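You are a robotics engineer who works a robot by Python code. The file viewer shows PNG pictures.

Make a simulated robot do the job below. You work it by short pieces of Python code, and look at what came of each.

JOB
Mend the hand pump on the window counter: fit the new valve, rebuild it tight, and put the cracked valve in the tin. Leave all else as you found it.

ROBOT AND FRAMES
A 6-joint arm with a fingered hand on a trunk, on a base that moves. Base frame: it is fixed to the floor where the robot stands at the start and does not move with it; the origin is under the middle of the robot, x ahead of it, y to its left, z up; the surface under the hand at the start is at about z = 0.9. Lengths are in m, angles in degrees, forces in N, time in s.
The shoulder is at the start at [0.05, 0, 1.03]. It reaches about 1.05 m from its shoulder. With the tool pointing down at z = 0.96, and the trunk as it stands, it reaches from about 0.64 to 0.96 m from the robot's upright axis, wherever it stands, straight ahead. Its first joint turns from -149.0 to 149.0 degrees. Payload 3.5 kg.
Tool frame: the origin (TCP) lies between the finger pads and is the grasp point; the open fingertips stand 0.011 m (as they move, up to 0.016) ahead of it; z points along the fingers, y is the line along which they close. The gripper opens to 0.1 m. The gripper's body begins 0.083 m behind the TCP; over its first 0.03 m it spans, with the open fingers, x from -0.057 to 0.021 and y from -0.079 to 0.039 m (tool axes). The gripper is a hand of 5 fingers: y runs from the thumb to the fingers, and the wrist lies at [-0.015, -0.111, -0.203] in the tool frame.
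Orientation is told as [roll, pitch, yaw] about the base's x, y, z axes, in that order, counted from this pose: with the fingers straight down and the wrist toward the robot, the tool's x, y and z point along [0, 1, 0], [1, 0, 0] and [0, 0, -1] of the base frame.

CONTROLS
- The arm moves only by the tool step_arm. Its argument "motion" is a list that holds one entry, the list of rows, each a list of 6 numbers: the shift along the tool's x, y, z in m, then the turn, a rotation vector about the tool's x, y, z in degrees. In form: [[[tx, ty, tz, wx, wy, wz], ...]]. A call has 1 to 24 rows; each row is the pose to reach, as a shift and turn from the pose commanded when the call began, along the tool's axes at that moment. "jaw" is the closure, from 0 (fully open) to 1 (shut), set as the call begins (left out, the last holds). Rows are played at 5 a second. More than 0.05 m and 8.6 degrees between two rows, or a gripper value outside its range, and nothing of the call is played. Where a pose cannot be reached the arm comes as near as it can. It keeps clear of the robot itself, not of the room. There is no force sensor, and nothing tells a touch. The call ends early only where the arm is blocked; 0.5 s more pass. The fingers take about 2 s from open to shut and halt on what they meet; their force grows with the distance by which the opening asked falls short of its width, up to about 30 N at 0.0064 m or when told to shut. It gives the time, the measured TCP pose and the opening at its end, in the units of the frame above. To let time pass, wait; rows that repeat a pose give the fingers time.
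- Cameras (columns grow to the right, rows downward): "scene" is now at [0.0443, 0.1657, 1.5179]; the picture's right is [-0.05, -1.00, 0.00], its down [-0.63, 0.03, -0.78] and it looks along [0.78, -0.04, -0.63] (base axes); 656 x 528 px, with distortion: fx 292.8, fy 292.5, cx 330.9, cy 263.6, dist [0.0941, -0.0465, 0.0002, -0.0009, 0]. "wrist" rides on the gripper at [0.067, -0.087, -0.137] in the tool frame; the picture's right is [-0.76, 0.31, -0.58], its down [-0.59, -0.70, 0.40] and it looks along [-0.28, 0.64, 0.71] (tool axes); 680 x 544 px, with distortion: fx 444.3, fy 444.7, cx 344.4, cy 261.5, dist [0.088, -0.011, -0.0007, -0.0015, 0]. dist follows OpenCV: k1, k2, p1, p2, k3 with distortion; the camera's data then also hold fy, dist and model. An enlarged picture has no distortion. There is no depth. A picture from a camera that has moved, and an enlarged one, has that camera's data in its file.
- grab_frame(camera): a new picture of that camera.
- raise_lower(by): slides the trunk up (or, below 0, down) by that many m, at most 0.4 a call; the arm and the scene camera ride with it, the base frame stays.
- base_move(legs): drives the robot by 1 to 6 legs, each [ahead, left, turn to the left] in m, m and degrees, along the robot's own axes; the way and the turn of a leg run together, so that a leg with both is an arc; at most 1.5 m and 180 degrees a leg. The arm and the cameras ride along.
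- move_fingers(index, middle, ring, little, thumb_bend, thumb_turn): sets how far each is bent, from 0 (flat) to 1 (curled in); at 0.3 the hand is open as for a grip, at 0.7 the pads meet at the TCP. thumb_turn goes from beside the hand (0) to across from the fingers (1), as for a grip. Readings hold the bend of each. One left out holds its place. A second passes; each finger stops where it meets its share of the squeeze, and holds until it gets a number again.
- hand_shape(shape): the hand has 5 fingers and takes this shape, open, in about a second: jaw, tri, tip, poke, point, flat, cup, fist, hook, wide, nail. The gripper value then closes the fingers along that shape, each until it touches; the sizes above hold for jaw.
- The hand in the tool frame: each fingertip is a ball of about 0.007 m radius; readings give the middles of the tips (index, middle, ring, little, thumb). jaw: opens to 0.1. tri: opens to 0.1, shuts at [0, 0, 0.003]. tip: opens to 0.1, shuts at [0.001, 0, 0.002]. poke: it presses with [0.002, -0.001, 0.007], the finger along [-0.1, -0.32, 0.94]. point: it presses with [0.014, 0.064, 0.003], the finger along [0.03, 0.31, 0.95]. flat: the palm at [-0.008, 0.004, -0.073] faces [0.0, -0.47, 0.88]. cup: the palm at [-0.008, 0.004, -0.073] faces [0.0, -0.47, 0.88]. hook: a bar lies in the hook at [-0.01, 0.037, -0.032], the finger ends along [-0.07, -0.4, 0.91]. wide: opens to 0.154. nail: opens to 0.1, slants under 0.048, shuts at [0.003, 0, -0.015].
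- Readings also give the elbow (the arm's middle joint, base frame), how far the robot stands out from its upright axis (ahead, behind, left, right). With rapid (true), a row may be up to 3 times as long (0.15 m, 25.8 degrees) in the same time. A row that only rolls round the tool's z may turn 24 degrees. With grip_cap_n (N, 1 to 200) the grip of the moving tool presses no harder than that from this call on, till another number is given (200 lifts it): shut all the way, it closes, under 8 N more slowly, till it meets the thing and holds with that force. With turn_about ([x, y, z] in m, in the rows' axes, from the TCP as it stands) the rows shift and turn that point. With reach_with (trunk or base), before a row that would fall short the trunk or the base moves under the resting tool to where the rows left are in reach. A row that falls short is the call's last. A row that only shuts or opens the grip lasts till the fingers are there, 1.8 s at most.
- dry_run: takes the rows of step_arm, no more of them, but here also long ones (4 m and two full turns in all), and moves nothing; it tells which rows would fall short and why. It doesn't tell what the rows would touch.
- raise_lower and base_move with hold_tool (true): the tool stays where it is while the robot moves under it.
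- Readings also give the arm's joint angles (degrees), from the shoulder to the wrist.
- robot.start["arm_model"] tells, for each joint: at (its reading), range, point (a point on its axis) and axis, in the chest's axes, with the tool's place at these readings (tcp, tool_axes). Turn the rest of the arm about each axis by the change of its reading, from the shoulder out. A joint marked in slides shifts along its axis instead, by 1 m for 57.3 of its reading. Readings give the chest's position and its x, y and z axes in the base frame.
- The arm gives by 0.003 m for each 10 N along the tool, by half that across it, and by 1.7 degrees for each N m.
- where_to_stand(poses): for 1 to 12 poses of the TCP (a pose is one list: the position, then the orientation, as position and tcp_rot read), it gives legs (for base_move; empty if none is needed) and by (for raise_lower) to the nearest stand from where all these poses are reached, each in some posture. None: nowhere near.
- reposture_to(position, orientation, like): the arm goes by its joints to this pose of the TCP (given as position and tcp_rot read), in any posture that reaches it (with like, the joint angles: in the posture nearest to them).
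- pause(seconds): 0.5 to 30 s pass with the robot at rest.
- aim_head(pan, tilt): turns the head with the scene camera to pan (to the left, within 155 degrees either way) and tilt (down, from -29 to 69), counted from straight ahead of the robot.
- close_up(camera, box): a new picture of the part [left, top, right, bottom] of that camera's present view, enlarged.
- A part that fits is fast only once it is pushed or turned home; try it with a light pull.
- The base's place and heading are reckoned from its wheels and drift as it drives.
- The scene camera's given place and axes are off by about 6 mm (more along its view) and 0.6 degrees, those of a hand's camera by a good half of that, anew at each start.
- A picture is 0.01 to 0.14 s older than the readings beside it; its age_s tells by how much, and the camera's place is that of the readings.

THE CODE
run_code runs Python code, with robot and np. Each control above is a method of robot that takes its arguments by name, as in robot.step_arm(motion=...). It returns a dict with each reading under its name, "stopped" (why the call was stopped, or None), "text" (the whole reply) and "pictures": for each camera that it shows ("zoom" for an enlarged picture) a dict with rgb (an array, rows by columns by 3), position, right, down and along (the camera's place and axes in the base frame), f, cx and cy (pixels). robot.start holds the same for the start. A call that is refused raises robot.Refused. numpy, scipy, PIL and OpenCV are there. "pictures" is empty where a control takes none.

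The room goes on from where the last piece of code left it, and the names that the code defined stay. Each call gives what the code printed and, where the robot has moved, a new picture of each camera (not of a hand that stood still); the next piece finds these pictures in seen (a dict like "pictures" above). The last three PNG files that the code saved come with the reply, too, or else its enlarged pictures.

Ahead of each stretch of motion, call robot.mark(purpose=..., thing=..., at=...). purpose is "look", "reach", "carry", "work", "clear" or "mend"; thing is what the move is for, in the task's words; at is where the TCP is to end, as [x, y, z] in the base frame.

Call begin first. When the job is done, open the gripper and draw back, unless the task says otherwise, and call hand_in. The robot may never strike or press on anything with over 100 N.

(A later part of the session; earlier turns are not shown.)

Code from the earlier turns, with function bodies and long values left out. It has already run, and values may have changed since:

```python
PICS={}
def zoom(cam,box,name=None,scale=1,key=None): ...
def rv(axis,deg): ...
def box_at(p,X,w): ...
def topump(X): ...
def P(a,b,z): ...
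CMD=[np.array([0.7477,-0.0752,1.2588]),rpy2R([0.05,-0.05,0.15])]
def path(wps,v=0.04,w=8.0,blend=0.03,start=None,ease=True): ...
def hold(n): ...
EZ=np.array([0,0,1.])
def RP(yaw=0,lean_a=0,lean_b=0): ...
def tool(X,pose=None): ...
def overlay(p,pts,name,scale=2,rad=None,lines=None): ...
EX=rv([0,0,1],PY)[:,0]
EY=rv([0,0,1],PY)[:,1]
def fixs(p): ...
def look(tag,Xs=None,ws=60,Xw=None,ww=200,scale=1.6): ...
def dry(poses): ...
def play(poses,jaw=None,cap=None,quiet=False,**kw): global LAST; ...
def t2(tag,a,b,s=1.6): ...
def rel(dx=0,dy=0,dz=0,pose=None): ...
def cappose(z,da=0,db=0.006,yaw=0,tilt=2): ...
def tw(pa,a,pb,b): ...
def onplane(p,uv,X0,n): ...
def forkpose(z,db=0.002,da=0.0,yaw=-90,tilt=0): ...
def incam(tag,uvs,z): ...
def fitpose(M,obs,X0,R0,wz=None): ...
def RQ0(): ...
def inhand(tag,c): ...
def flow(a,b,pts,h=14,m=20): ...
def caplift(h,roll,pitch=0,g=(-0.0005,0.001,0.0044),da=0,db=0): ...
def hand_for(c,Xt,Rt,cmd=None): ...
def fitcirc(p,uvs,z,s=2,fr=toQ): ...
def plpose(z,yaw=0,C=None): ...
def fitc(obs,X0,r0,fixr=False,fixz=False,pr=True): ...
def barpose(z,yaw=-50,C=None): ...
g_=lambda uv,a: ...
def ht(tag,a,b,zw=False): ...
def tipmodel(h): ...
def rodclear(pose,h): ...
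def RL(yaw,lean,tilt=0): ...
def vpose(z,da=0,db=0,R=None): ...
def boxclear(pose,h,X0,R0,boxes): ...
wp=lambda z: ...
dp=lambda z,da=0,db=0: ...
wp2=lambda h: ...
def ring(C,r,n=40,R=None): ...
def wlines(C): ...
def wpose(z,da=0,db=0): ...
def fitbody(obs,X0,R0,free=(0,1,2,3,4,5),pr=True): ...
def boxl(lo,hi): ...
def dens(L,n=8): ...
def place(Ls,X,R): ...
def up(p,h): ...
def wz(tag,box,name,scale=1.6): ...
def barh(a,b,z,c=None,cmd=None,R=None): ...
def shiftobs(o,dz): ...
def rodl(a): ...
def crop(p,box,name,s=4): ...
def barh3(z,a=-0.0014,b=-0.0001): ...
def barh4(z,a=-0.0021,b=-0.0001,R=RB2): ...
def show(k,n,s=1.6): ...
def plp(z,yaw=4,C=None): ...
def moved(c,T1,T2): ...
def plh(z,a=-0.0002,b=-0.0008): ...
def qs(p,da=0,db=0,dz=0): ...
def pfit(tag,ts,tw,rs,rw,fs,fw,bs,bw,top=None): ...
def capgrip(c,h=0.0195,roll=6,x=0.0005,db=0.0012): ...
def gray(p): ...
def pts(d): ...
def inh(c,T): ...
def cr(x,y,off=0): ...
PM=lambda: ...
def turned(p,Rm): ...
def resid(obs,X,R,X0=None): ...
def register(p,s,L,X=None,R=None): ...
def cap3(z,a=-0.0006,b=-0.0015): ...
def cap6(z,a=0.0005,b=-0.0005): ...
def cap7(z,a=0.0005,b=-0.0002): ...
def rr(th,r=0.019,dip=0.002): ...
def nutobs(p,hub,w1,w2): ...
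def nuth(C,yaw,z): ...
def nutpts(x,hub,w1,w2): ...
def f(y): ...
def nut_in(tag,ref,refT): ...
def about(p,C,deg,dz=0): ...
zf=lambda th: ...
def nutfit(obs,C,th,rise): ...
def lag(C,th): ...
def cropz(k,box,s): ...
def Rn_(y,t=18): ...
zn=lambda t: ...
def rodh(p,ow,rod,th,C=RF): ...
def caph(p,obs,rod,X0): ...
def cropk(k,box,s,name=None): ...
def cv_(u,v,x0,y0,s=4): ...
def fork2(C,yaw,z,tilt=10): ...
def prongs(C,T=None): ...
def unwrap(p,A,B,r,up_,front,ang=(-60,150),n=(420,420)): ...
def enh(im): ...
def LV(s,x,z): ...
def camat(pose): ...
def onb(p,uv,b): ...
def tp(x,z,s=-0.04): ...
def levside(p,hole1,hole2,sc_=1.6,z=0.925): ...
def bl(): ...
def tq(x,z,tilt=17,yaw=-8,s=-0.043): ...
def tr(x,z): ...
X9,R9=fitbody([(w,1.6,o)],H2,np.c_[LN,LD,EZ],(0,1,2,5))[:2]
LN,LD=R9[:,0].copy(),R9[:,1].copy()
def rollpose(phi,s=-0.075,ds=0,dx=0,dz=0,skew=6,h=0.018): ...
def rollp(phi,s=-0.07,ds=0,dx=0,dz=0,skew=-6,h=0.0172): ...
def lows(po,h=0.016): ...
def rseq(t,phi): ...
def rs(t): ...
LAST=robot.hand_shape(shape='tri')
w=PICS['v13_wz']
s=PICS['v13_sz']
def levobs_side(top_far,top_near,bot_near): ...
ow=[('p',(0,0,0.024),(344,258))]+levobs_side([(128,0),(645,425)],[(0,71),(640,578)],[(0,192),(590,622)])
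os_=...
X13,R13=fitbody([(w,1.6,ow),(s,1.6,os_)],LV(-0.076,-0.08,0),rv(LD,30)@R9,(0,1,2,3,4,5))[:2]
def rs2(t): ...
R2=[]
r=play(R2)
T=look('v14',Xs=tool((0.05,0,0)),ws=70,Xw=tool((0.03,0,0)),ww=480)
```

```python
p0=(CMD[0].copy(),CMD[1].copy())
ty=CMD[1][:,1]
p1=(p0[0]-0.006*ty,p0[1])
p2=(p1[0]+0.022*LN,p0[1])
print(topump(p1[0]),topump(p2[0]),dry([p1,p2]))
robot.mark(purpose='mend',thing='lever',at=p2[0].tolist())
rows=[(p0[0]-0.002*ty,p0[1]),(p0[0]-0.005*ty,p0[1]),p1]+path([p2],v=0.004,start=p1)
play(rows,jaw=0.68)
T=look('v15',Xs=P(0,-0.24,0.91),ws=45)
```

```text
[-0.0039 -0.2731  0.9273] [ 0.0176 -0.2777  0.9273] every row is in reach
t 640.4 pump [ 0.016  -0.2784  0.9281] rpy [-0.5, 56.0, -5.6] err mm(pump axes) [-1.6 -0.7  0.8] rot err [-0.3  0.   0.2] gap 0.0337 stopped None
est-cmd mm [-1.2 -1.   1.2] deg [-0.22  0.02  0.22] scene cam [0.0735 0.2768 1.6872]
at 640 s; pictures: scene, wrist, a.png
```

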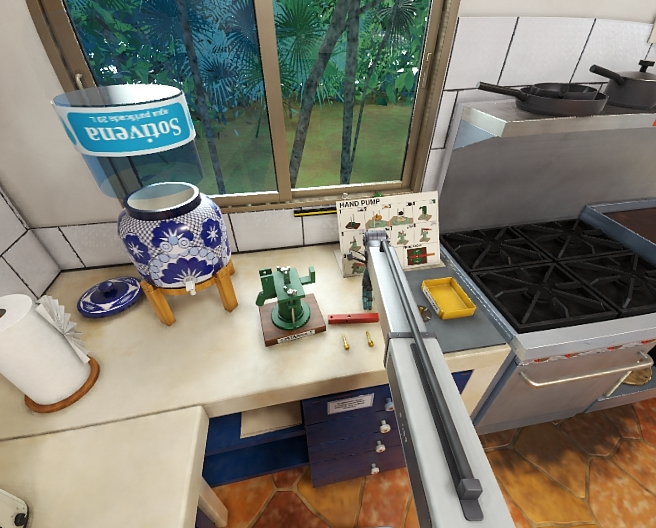

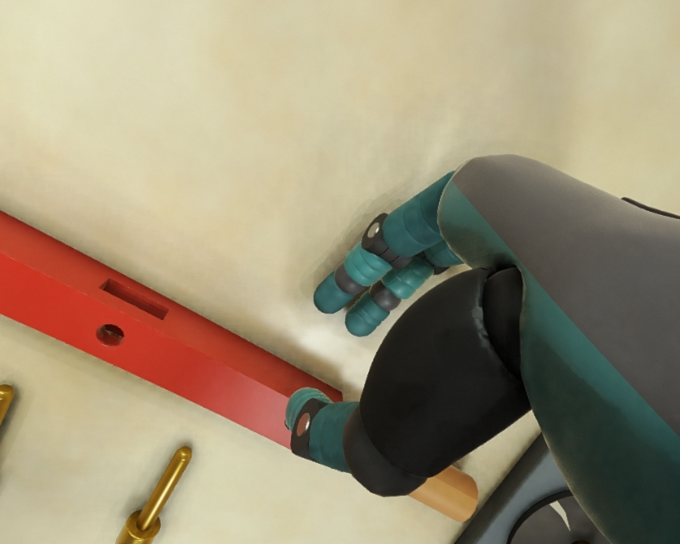

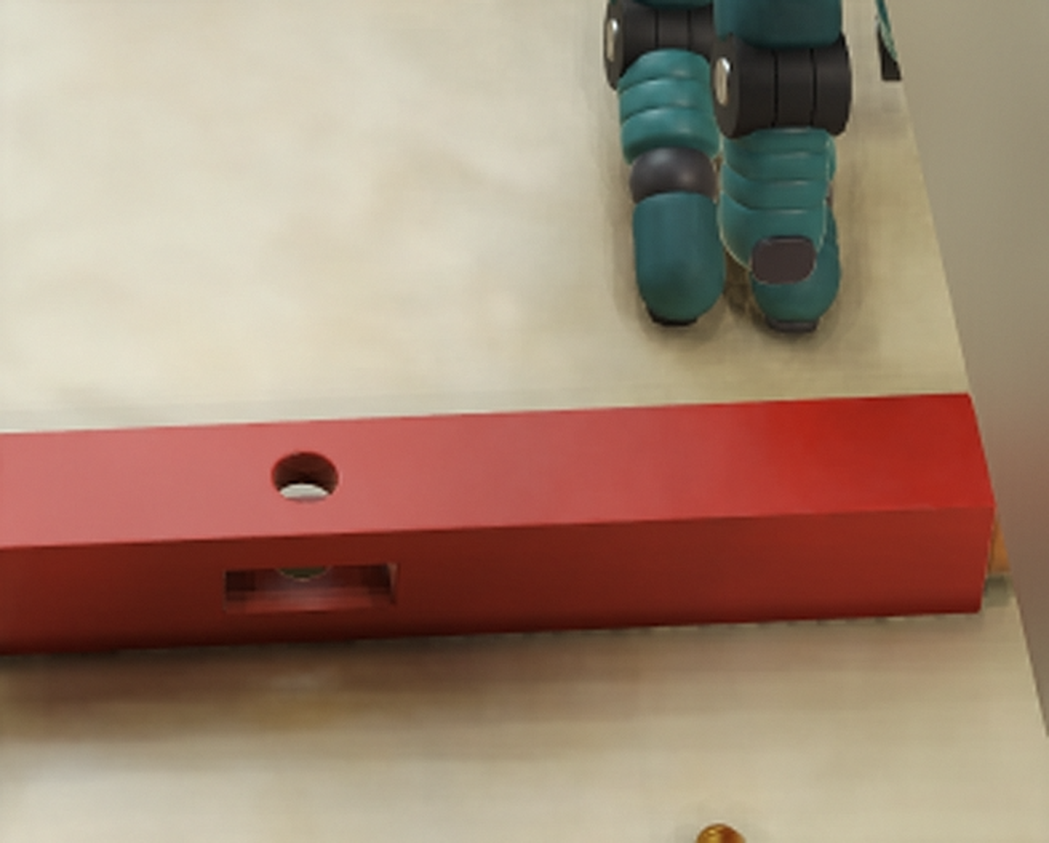

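```python
import linecache
ks=[k for k in linecache.cache if 'code' in k]
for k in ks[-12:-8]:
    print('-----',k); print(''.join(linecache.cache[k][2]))
s=PICS['v15_s']
q=zoom('scene',box_at(s,P(-0.02,-0.2,0.91),75),'a.png',1.6);PICS['v15_sz2']=dict(fixs(q),raw=q)
show('v15_w','b.png')
```

```text
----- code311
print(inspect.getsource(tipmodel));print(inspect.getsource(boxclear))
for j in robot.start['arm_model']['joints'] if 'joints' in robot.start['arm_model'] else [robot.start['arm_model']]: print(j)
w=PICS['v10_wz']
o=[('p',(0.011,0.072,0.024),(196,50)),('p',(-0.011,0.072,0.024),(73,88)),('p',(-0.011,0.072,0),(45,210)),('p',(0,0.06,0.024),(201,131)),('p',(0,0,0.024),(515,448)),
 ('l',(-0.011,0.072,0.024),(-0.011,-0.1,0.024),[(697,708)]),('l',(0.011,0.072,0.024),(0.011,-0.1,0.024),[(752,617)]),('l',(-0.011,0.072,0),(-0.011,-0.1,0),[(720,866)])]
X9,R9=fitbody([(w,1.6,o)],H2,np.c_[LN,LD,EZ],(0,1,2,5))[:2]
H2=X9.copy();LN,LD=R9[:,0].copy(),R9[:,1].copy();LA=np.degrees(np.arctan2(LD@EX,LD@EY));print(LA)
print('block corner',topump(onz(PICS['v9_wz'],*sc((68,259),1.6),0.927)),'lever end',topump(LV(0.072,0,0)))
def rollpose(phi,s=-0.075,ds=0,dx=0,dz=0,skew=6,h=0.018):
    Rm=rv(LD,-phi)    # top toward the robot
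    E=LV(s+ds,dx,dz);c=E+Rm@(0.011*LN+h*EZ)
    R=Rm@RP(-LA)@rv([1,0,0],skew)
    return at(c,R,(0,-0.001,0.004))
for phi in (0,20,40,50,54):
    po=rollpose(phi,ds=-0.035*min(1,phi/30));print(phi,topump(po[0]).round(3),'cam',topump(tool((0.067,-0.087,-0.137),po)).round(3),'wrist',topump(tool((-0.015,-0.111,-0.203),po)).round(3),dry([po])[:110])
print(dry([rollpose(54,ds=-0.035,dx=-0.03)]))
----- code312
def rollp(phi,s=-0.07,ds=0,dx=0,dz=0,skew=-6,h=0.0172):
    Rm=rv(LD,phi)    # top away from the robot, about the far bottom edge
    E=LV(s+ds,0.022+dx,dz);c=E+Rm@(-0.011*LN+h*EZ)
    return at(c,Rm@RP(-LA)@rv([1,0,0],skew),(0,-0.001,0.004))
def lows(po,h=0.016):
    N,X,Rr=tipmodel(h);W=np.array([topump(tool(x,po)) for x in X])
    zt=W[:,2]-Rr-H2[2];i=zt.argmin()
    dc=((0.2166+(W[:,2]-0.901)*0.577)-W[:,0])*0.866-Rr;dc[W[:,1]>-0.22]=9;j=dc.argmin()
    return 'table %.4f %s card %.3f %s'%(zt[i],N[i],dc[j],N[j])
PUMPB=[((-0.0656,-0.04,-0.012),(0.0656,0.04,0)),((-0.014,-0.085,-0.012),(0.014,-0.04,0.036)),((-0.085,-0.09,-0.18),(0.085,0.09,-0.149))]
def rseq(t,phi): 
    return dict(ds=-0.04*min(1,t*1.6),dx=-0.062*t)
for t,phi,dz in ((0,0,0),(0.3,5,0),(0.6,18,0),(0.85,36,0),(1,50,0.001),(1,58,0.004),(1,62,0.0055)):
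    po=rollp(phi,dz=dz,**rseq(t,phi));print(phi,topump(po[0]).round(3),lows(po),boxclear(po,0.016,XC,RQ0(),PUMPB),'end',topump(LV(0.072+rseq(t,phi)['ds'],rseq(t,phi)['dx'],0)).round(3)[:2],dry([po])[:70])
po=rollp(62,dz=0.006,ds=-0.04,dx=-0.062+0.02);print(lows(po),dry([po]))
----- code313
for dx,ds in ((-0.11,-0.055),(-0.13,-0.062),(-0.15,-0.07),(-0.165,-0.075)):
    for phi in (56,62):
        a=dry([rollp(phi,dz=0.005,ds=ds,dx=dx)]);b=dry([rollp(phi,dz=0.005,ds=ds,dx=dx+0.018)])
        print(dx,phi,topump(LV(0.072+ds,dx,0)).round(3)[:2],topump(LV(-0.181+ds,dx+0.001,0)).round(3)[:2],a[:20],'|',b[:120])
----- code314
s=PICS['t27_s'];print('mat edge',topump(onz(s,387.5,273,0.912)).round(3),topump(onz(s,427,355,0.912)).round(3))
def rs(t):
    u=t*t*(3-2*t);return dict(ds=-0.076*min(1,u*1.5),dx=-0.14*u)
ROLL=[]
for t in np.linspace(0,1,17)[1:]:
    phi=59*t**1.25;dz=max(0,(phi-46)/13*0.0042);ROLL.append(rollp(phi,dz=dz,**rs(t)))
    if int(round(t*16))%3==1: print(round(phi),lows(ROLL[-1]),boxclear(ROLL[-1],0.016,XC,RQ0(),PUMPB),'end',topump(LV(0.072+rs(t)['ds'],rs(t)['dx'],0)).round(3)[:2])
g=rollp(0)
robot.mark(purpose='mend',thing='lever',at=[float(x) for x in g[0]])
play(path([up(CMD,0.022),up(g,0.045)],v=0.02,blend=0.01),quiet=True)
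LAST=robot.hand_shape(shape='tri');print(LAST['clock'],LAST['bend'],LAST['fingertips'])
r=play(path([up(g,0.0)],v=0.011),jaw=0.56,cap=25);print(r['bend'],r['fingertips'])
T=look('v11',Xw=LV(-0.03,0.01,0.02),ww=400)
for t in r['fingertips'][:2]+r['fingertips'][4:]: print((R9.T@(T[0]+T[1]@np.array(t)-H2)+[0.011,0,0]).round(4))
at 640 s; pictures: a.png, b.png
```

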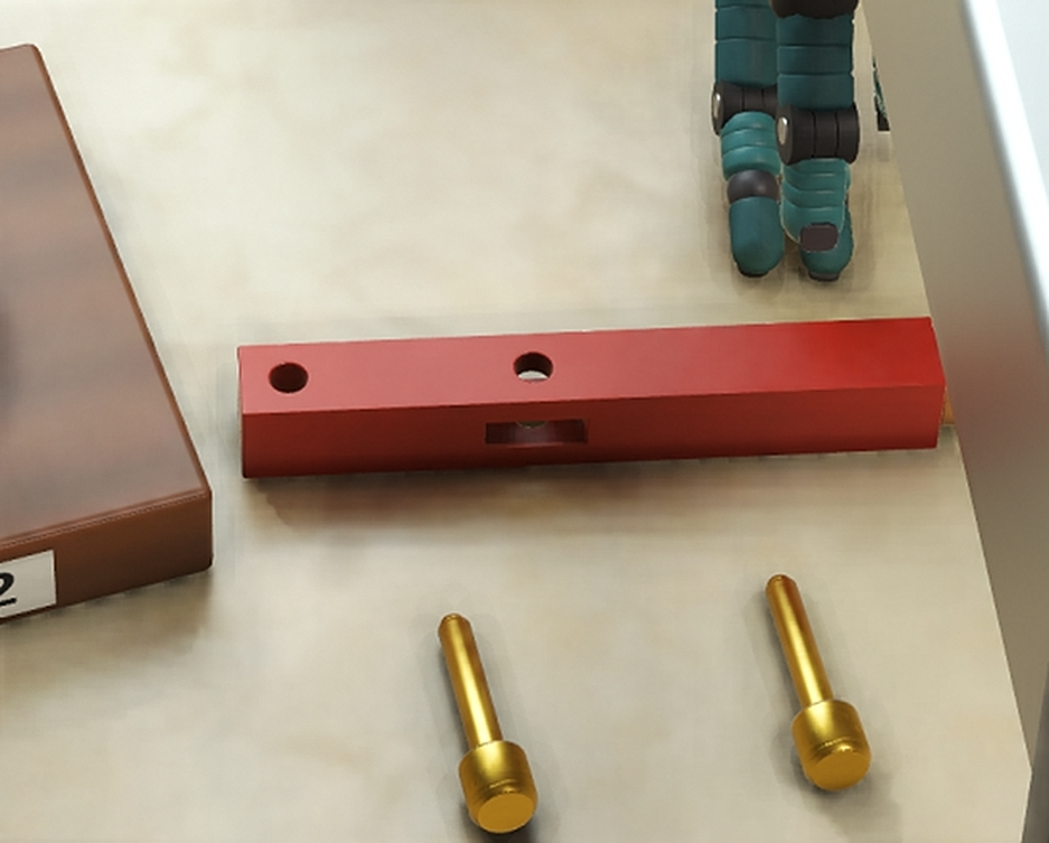

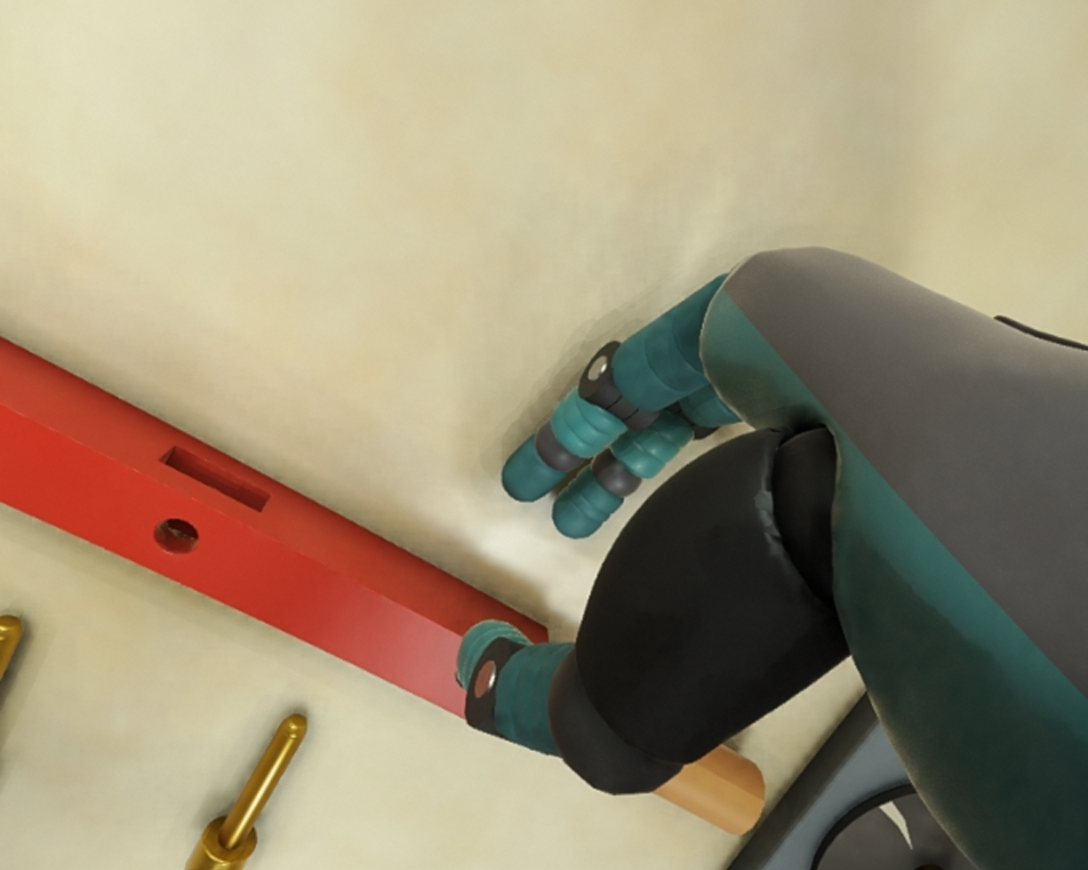

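```python
s=PICS['v15_sz2'];w=PICS['v15_w']
os_=[('p',(0,0,0.024),(533,366)),('p',(0,0.06,0.024),(289,377)),('p',(-0.011,0.072,0.024),(242,414)),('p',(-0.011,0.072,0),(245,477)),('p',(0.011,0.072,0.024),(238,347)),('p',(-0.011,-0.0995,0.024),(944,385)),('p',(-0.011,-0.0995,0),(937,447))]
ow=[('p',(0,0,0.024),(176,536)),('l',(0.011,0.072,0.024),(0.011,-0.1,0.024),[(0,405),(450,640)]),('l',(-0.011,0.072,0.024),(-0.011,-0.1,0.024),[(0,496),(462,715)]),('l',(0.011,0.072,0),(0.011,-0.1,0),[(0,337),(545,628)])]
Xa,Ra=fitbody([(s,1.6,os_)],P(-0.02,-0.2,0.9),RP(-5)@np.array([[0,1,0],[1,0,0],[0,0,-1]]).T if False else rv([0,0,1],7)@R9,(0,1,2,5))[:2]
Xb,Rb=fitbody([(s,1.6,os_),(w,1.6,ow)],Xa,Ra,(0,1,2,5))[:2]
print(np.degrees(np.arctan2(Rb[:,1]@EX,Rb[:,1]@EY)))
H2=Xb.copy();LN,LD=Rb[:,0].copy(),Rb[:,1].copy();LA=np.degrees(np.arctan2(LD@EX,LD@EY))
print('ends',topump(LV(0.072,0.011,0)),topump(LV(-0.181,0.011,0)))
for phi in (0,30,56,62,68,72):
    for dx in (0,0.02):
        po=rollp(phi,s=-0.06,dz=max(0,(phi-46)/13*0.0042),dx=dx);print(phi,dx,topump(po[0]).round(4),lows(po),dry([po])[:100])
print(robot.start['arm_model'])
```

```text
Q [-0.062  -0.1869  0.8989] P [-0.0133 -0.2015  0.8989] rot about a,b,z (Q) [  0.     0.   -15.18] res mm max/rms 0.52 0.26
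Q [-0.063  -0.1869  0.8998] P [-0.0143 -0.2016  0.8998] rot about a,b,z (Q) [  0.     0.   -15.42] res mm max/rms 2.38 0.86
7.473685201690691
ends [-0.005  -0.1302  0.8998] [-0.0379 -0.381   0.8998]
0 0 [-0.0216 -0.2611  0.9211] table 0.0086 th card 0.194 idx every row is in reach
0 0.02 [-0.0017 -0.2637  0.9211] table 0.0086 th card 0.177 idx every row is in reach
30 0 [-0.0096 -0.2627  0.9235] table 0.0069 idx card 0.174 idx every row is in reach
30 0.02 [ 0.0102 -0.2653  0.9235] table 0.0069 idx card 0.156 idx every row is in reach
56 0 [ 0.0005 -0.264   0.9236] table 0.0023 idx card 0.132 palm+ every row is in reach
56 0.02 [ 0.0203 -0.2666  0.9236] table 0.0023 idx card 0.115 palm+ every row is in reach
62 0 [ 0.0025 -0.2643  0.9242] table 0.0021 idx card 0.124 palm+ every row is in reach
62 0.02 [ 0.0224 -0.2669  0.9242] table 0.0021 idx card 0.107 palm+ every row is in reach
68 0 [ 0.0045 -0.2645  0.9246] table 0.0020 idx card 0.117 palm+ every row is in reach
68 0.02 [ 0.0243 -0.2671  0.9246] table 0.0020 idx card 0.099 palm+ would fall short: row 1 (row 1: joint 3 at its end (1 is at the shoulder); short by 0.009 m and 5.0 
72 0 [ 0.0056 -0.2647  0.9247] table 0.0018 idx card 0.112 palm+ would fall short: row 1 (row 1: joint 3 at its end (1 is at the shoulder); short by 0.008 m and 6.0 
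72 0.02 [ 0.0255 -0.2673  0.9247] table 0.0018 idx card 0.095 palm+ would fall short: row 1 (row 1: joint 3 at its end (1 is at the shoulder); short by 0.011 m and 9.0 
{'at': [19.85, 113.79, 0.0, 9.62, 12.02, -78.71, -18.47], 'range': [[-147.0, 147.0], [38.0, 138.0], [0.0, 0.0], [0.0, 19.0], [-164.0, 164.0], [-115.0, 115.0], [-172.0, 172.0]], 'point': [[0.0505, -0.0002, -0.1297], [0.0506, -0.0002, 0.0003], [0.3605, -0.1121, 0.1453], [0.5223, -0.1706, 0.2211], [0.5223, -0.1706, 0.2211], [0.6084, -0.2016, 0.2613], [0.6475, -0.2016, 0.2094]], 'axis': [[-0.0006, 0.0002, -1.0], [-0.3396, -0.9406, 0.0], [0.0, 0.0, 0.0], [0.8609, -0.3108, 0.4029], [0.8609, -0.3108, 0.4029], [-0.2532, -0.9484, -0.1906], [0.6014, 0.0, -0.799]], 'slides': [False, False, False, True, False, False, False], 'tcp': [0.7195, -0.1866, 0.0583], 'tool_axes': [[0.0001, 1.0, 0.0001], [1.0, -0.0001, -0.0005], [-0.0005, 0.0001, -1.0]]}
at 640 s; pictures: scene, wrist
```

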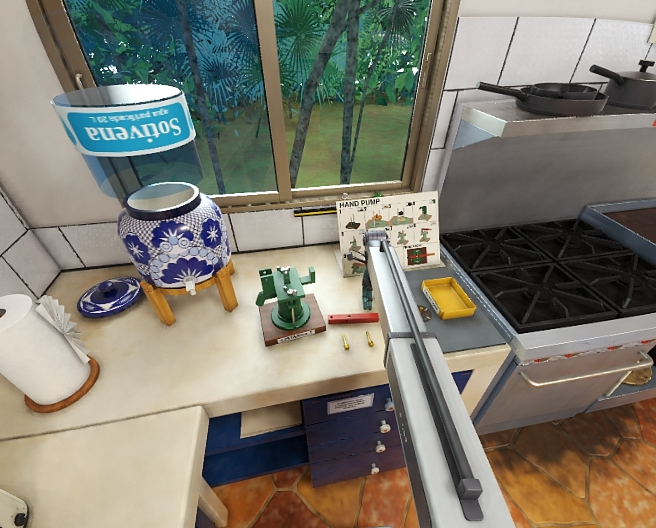

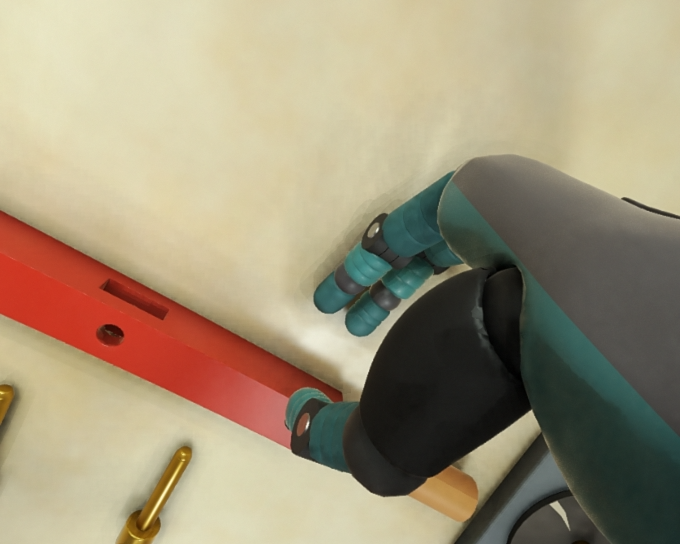

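```python
show('v14_wz','b.png')
s=PICS['v14_sz'];w=PICS['v14_w']
os_=[('p',(-0.011,0.072,0.024),(134,446)),('p',(-0.011,0.072,0),(141,548)),('p',(0.011,0.072,0),(144,561)),('p',(0,0.06,0),(193,552)),('p',(0,0,0),(450,531)),('l',(-0.011,0.072,0.024),(-0.011,-0.1,0.024),[(850,387)]),('l',(-0.011,0.072,0),(-0.011,-0.1,0),[(870,488)])]
ow=[('p',(0,0,0.024),(265,404)),('l',(0.011,0.072,0.024),(0.011,-0.1,0.024),[(0,207),(600,552)]),('l',(-0.011,0.072,0.024),(-0.011,-0.1,0.024),[(0,322),(540,610)]),('l',(-0.011,0.072,0),(-0.011,-0.1,0),[(0,385),(475,626)])]
X14,R14=fitbody([(s,1.6,os_),(w,1.6,ow)],H2+0.005*EZ,rv(LD,55)@Rb)[:2]
print('roll',np.degrees(np.arcsin(-R14[2,0])),'pitch',np.degrees(np.arcsin(R14[2,1])))
for n,x in (('pivot end foot',(0.011,0.072,0)),('red end foot',(0.011,-0.0995,0))): print(n,topump(X14+R14@np.array(x)).round(4))
T=w['T']
for t in w['tips'][:2]+w['tips'][4:]: print((R14.T@(T[0]+T[1]@np.array(t)-X14)).round(4),topump(T[0]+T[1]@np.array(t)))
print(LAST['bend'],LAST['fingertips'])
T=PICS['v15_w']['T']
for t in LAST['fingertips'][:2]+LAST['fingertips'][4:]: print(topump(T[0]+T[1]@np.array(t)))
print(PICS['v12_w']['tips'],PICS['v13_w']['tips'])
```

```text
Q [-0.0587 -0.1884  0.9117] P [-0.0099 -0.2025  0.9117] rot about a,b,z (Q) [  5.11  56.52 -13.69] res mm max/rms 0.82 0.32
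roll 56.53540385968813 pitch -1.9161191552288488
pivot end foot [ 0.0036 -0.1319  0.9001]
red end foot [-0.0142 -0.3023  0.9059]
[ 0.0151 -0.0622  0.0167] [ 0.0058 -0.2668  0.9104]
[ 0.0141 -0.077   0.0136] [ 0.0011 -0.2811  0.9101]
[-0.0171 -0.0719  0.0159] [-0.0134 -0.2736  0.9371]
[0.58, 0.58, 0.93, 0.96, 0.56, 1.0] [[0.009, 0.0221, 0.0042], [-0.0089, 0.023, 0.0037], [-0.0235, -0.016, -0.041], [-0.0333, -0.0162, -0.0493], [0.0004, -0.0238, 0.0023]]
[ 0.027  -0.2719  0.9078]
[ 0.0241 -0.2896  0.9074]
[ 0.0016 -0.2751  0.947 ]
[[0.008, 0.0119, 0.0034], [-0.0087, 0.0137, 0.0032], [-0.0232, -0.0202, -0.051], [-0.0312, -0.0184, -0.0599], [0.0011, -0.0182, 0.0019]] [[0.007, 0.0135, 0.003], [-0.0099, 0.0123, 0.0043], [-0.0225, -0.0188, -0.0563], [-0.0314, -0.0174, -0.0633], [-0.0018, -0.0179, 0.0026]]
at 640 s; pictures: b.png
```

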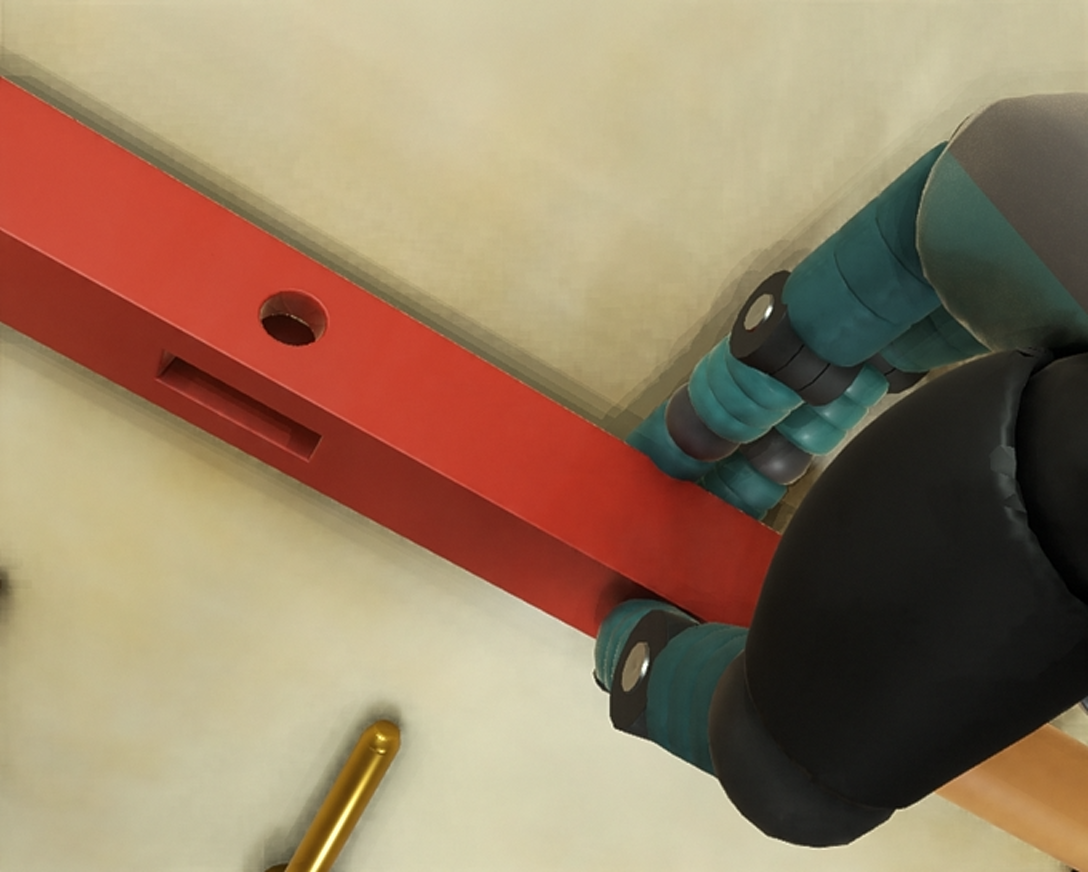

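```python
H2=(Xa+Xb)/2;H2[2]=0.8992
kw=dict(s=-0.062,skew=-3,h=0.0195)
g=rollp(0,**kw)
LB=[((-0.011,-0.181,0),(0.011,0.072,0.024))]
rows=path([(up(g,0.028)[0]+0.012*LN,rv(LD,12)@g[1]),up(g,0.016),g],v=0.012,w=8,blend=0.01)
for p_ in rows: print(topump(p_[0]).round(3),boxclear(p_,0.019,H2,Rb,LB),lows(p_,0.019)[:18])
robot.mark(purpose='mend',thing='lever',at=g[0].tolist())
r=play(rows,jaw=0.62)
T=look('v16',Xs=LV(-0.03,0.01,0.02),ws=60,Xw=LV(-0.03,0.01,0.02),ww=400)
for t in r['fingertips'][:2]+r['fingertips'][4:]: print((Rb.T@(T[0]+T[1]@np.array(t)-H2)).round(4))
overlay(PICS['v16_wz'],[],'b.png',1.6,lines=[np.array([LV(0.03,x,z),LV(-0.0995,x,z)]) for x,z in ((0,0),(0,0.024),(0.022,0.024))])
```

```text
[ 0.015 -0.277  0.929] (0.0156, 'th') table 0.0059 idx c
[ 0.011 -0.275  0.933] (0.0144, 'th') table 0.0108 idx c
[ 0.007 -0.273  0.936] (0.0146, 'th') table 0.0158 idx c
[ 0.003 -0.271  0.94 ] (0.0159, 'th') table 0.0211 idx c
[-0.001 -0.269  0.944] (0.0172, 'th') table 0.0266 idx c
[-0.005 -0.267  0.947] (0.0179, 'th') table 0.0318 idx c
[-0.01  -0.265  0.948] (0.0165, 'th') table 0.0350 idx c
[-0.016 -0.264  0.944] (0.0102, 'th') table 0.0333 idx c
[-0.021 -0.263  0.934] (0.0017, 'th') table 0.0230 th ca
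[-0.021 -0.263  0.927] (-0.001, 'th') table 0.0153 th ca
[-0.021 -0.263  0.923] (-0.001, 'th') table 0.0116 th ca
t 642.9 pump [-0.0219 -0.263   0.9233] rpy [-0.1, -2.9, -0.5] err mm(pump axes) [-0.8  0.1  0.6] rot err [-0.1  0.1  0.1] gap 0.0398 stopped None
est-cmd mm [-0.7 -0.1  0.6] deg [-0.09  0.06  0.11] scene cam [0.0731 0.2768 1.6873]
[ 0.0257 -0.0545  0.0219]
[ 0.0264 -0.0714  0.0223]
[-0.0268 -0.0631  0.0212]
at 643 s; pictures: scene, wrist, a.png, b.png
```

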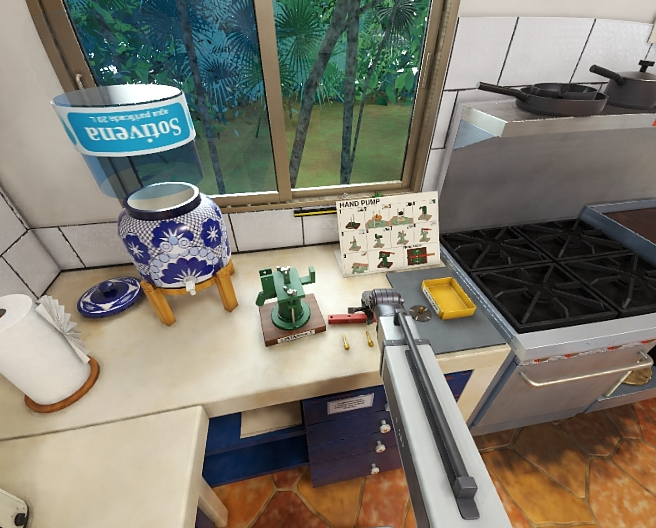

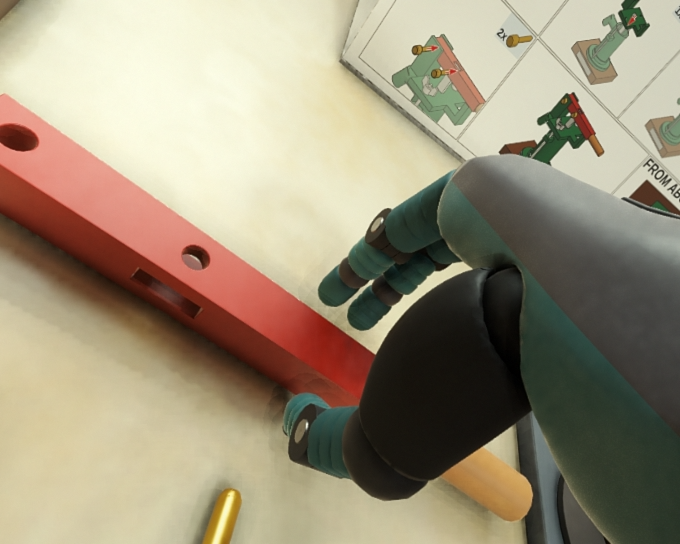

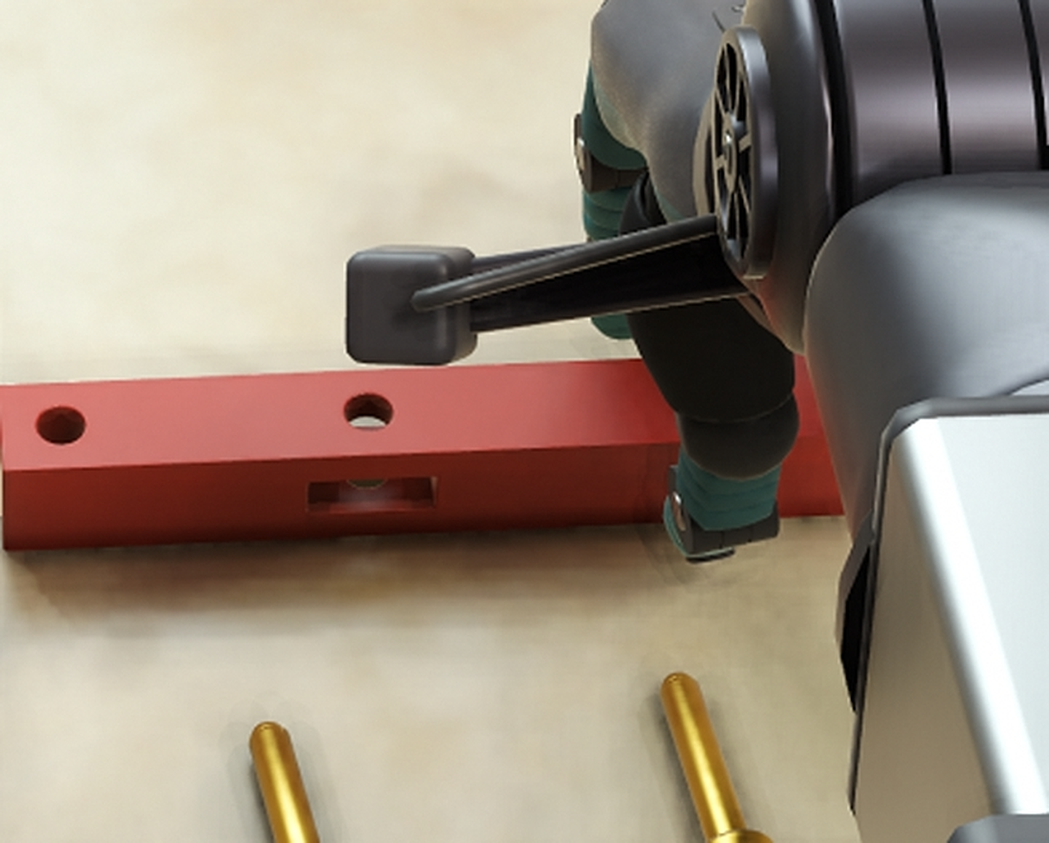

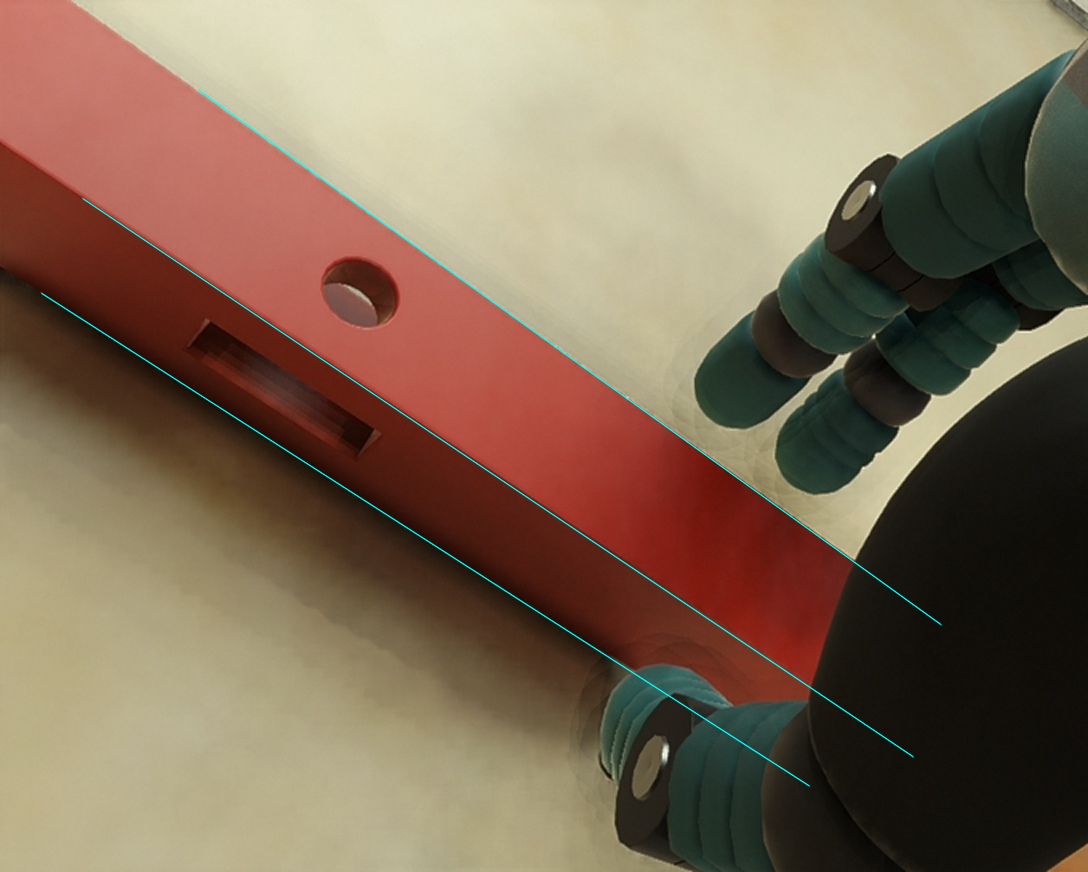

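```python
g2=up(g,-0.002)
r=play([g2]*6,jaw=1.0,cap=22);print(r['bend'],r['fingertips'])
T=look('v17',Xw=LV(-0.03,0.01,0.02),ww=400)
for t in r['fingertips'][:2]+r['fingertips'][4:]: print((Rb.T@(T[0]+T[1]@np.array(t)-H2)).round(4))
overlay(PICS['v17_wz'],[],'b.png',1.6,lines=[np.array([LV(0.03,x,z),LV(-0.0995,x,z)]) for x,z in ((0,0),(0,0.024),(0.022,0.024))])
```

```text
t 644.6 pump [-0.0224 -0.2627  0.9203] rpy [-0.1, -2.9, -0.5] err mm(pump axes) [-1.2  0.4 -0.4] rot err [-0.1  0.1  0.1] gap 0.023 stopped None
[0.64, 0.63, 0.93, 0.96, 0.6, 1.0] [[0.0078, 0.0173, 0.0039], [-0.009, 0.0162, 0.0038], [-0.0235, -0.016, -0.041], [-0.0333, -0.0162, -0.0493], [-0.0002, -0.0213, 0.0031]]
est-cmd mm [-0.9 -0.2  0.1] deg [-0.04  0.12  0.06] scene cam [0.0732 0.2768 1.6873]
[ 0.0174 -0.0545  0.0186]
[ 0.0163 -0.0713  0.0187]
[-0.0212 -0.0625  0.0175]
at 645 s; pictures: scene, wrist, b.png
```

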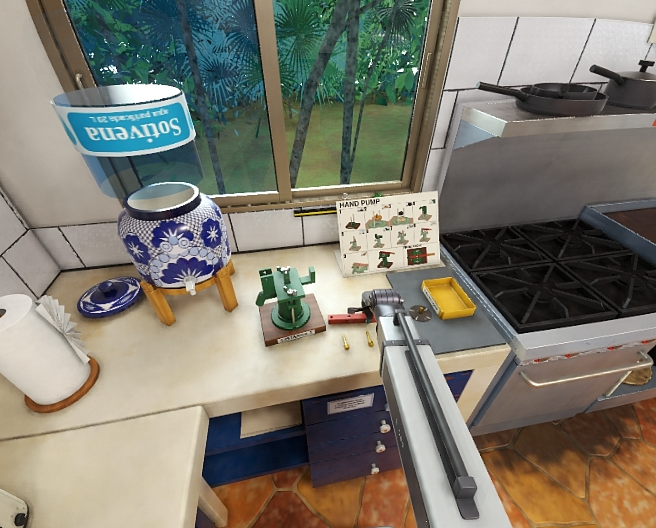

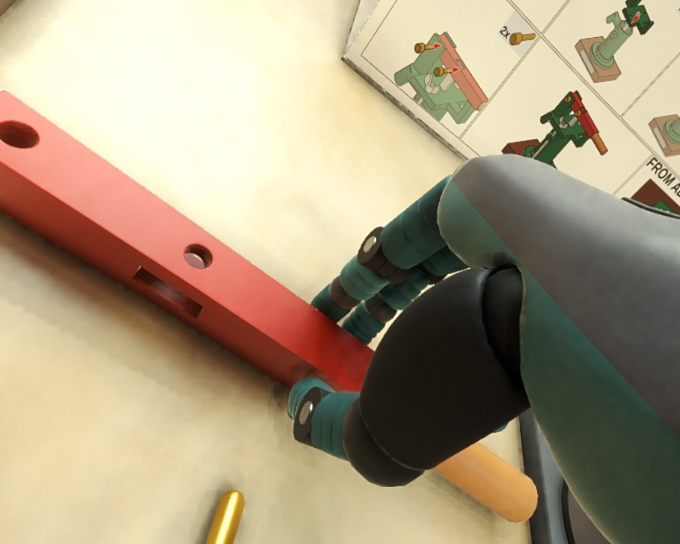

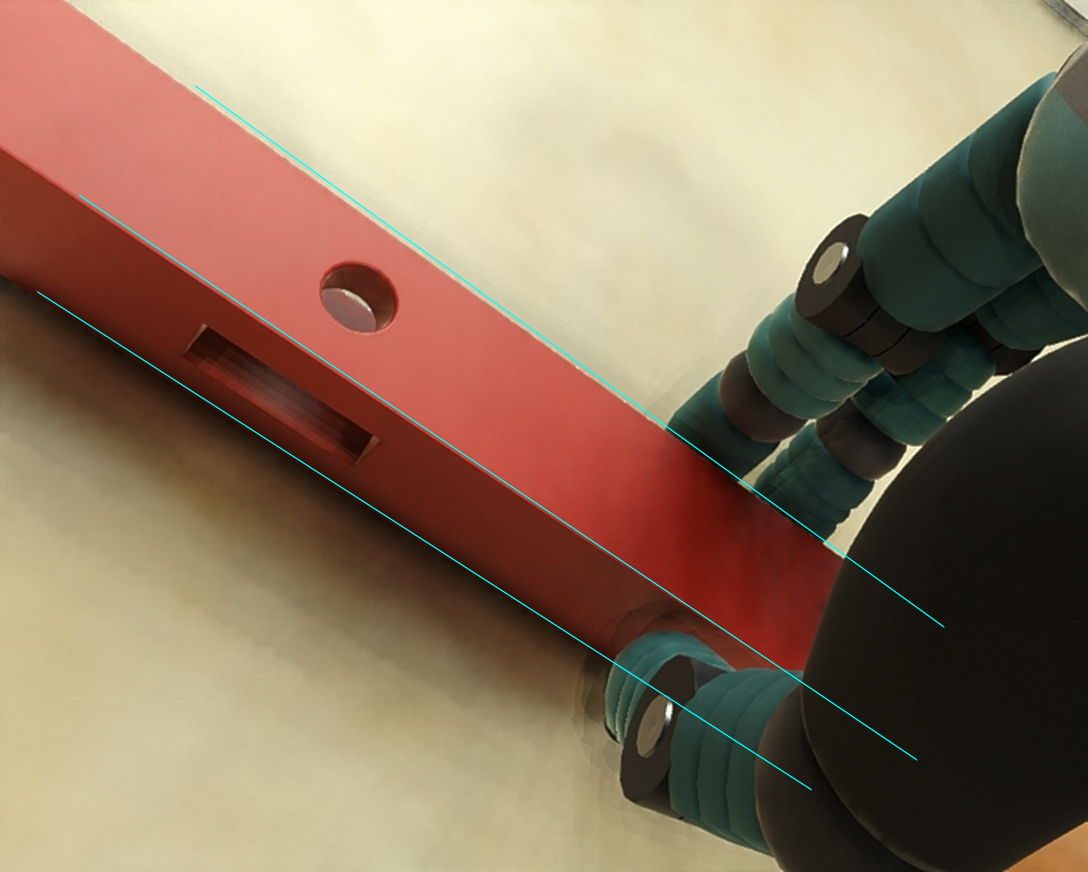

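```python
r=play(hold(3));print(r['bend'],r['fingertips'])
T=look('v18',Xw=LV(-0.03,0.01,0.02),ww=400)
for t in r['fingertips'][:2]+r['fingertips'][4:]: print((Rb.T@(T[0]+T[1]@np.array(t)-H2)).round(4))
overlay(PICS['v18_wz'],[],'b.png',1.6,lines=[np.array([LV(0.03,x,z),LV(-0.0995,x,z)]) for x,z in ((0,0),(0,0.024),(0.022,0.024))])
```

```text
t 646.0 pump [-0.0224 -0.2627  0.92  ] rpy [-0.1, -2.8, -0.5] err mm(pump axes) [-1.2  0.4 -0.7] rot err [-0.1  0.2  0.1] gap 0.0174 stopped None
[0.66, 0.65, 1.0, 1.0, 0.61, 1.0] [[0.0087, 0.0138, 0.0031], [-0.009, 0.0144, 0.0027], [-0.0227, -0.0188, -0.0505], [-0.031, -0.0177, -0.0595], [-0.0002, -0.0167, 0.0016]]
est-cmd mm [-1.  -0.2 -0.3] deg [-0.04  0.2   0.08] scene cam [0.073  0.277  1.6873]
[ 0.0138 -0.0536  0.0189]
[ 0.0144 -0.0713  0.0193]
[-0.0168 -0.0625  0.0189]
at 646 s; pictures: scene, wrist, b.png
```

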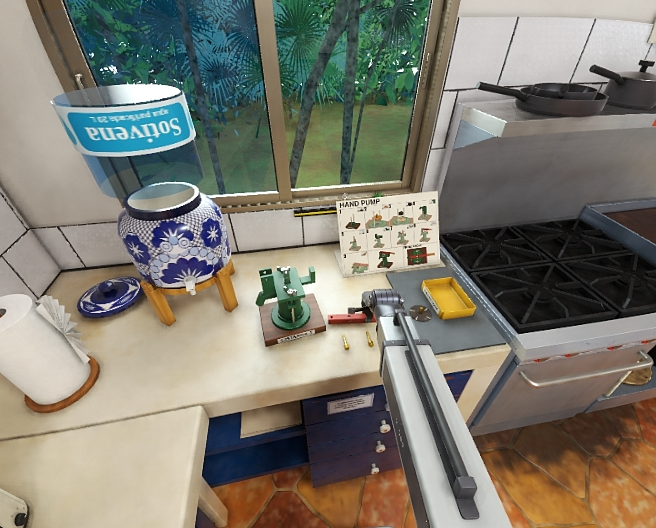

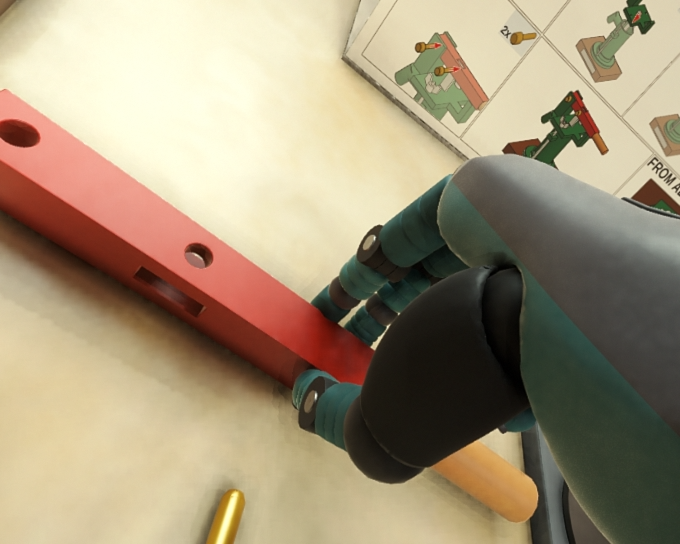

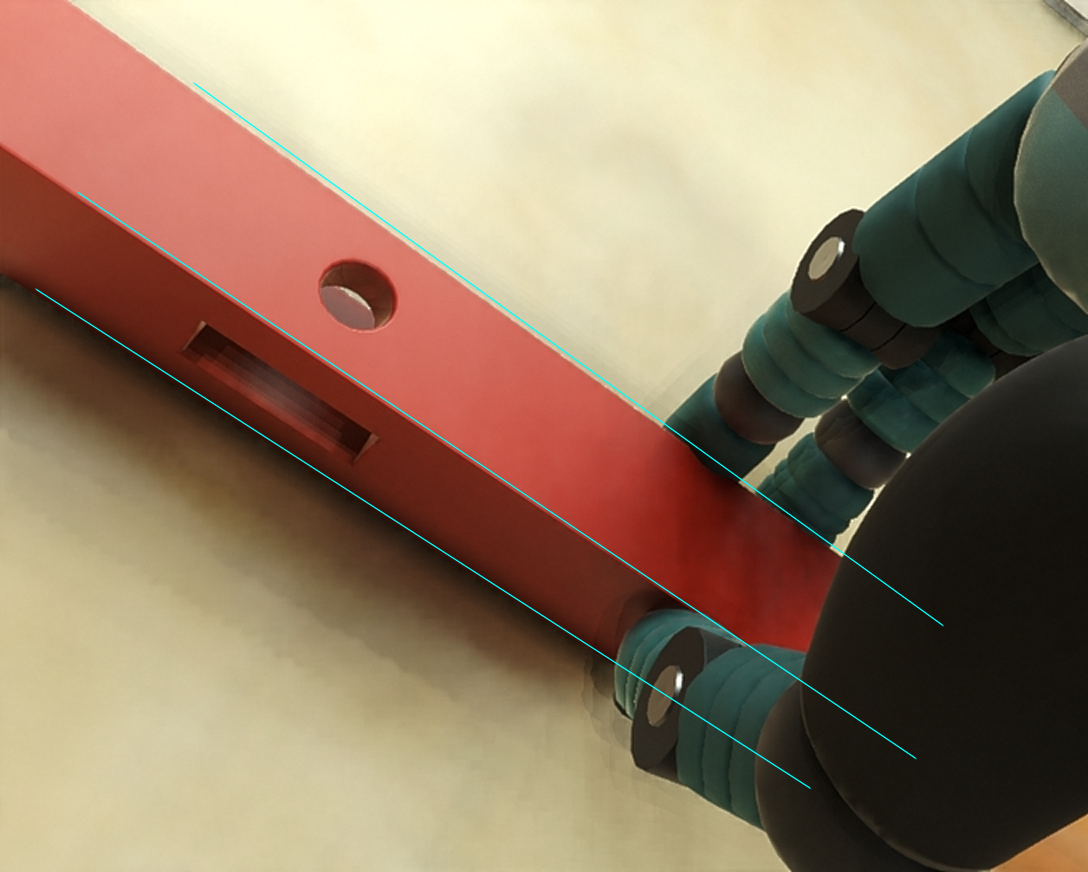

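```python
E0=LV(-0.062,0.0215,0);p0=(CMD[0].copy(),CMD[1].copy())
def rolled(phi,dz=0,dx=0):
    Rm=rv(LD,phi);return (E0+Rm@(p0[0]-E0)+dz*EZ+dx*LN,Rm@p0[1])
ph=[3,9,16,23,30,37,44,50,53,54]
rows=[rolled(f,dz=-0.0005*f/54) for f in ph]
robot.mark(purpose='mend',thing='lever',at=rows[-1][0].tolist())
r=play(rows);print(r['fingertips'],r['joint angles'])
T=look('v19',Xs=tool((0.05,0,0)),ws=70,Xw=tool((0.03,0,0)),ww=480)
for t in r['fingertips'][:2]+r['fingertips'][4:]: print(topump(T[0]+T[1]@np.array(t)))
show('v19_w','b.png')
```

```text
t 648.4 pump [-0.0001 -0.2651  0.92  ] rpy [0.2, 51.2, -0.3] err mm(pump axes) [-0.2  0.8  0.8] rot err [0.1 0.2 0.1] gap 0.0169 stopped None
[[0.0096, 0.013, 0.0033], [-0.0088, 0.012, 0.0025], [-0.0225, -0.0192, -0.0541], [-0.032, -0.017, -0.0616], [-0.0001, -0.0179, 0.0024]] [0.8, 85.1, 0.0, 16.7, 0.1, -99.2, -0.3]
est-cmd mm [-1.  -0.1  0.8] deg [0.2  0.12 0.13] scene cam [0.0733 0.2771 1.6872]
[ 0.0059 -0.2571  0.9078]
[ 0.0035 -0.2754  0.9091]
[-0.0139 -0.2644  0.9324]
at 648 s; pictures: scene, wrist, a.png, b.png
```

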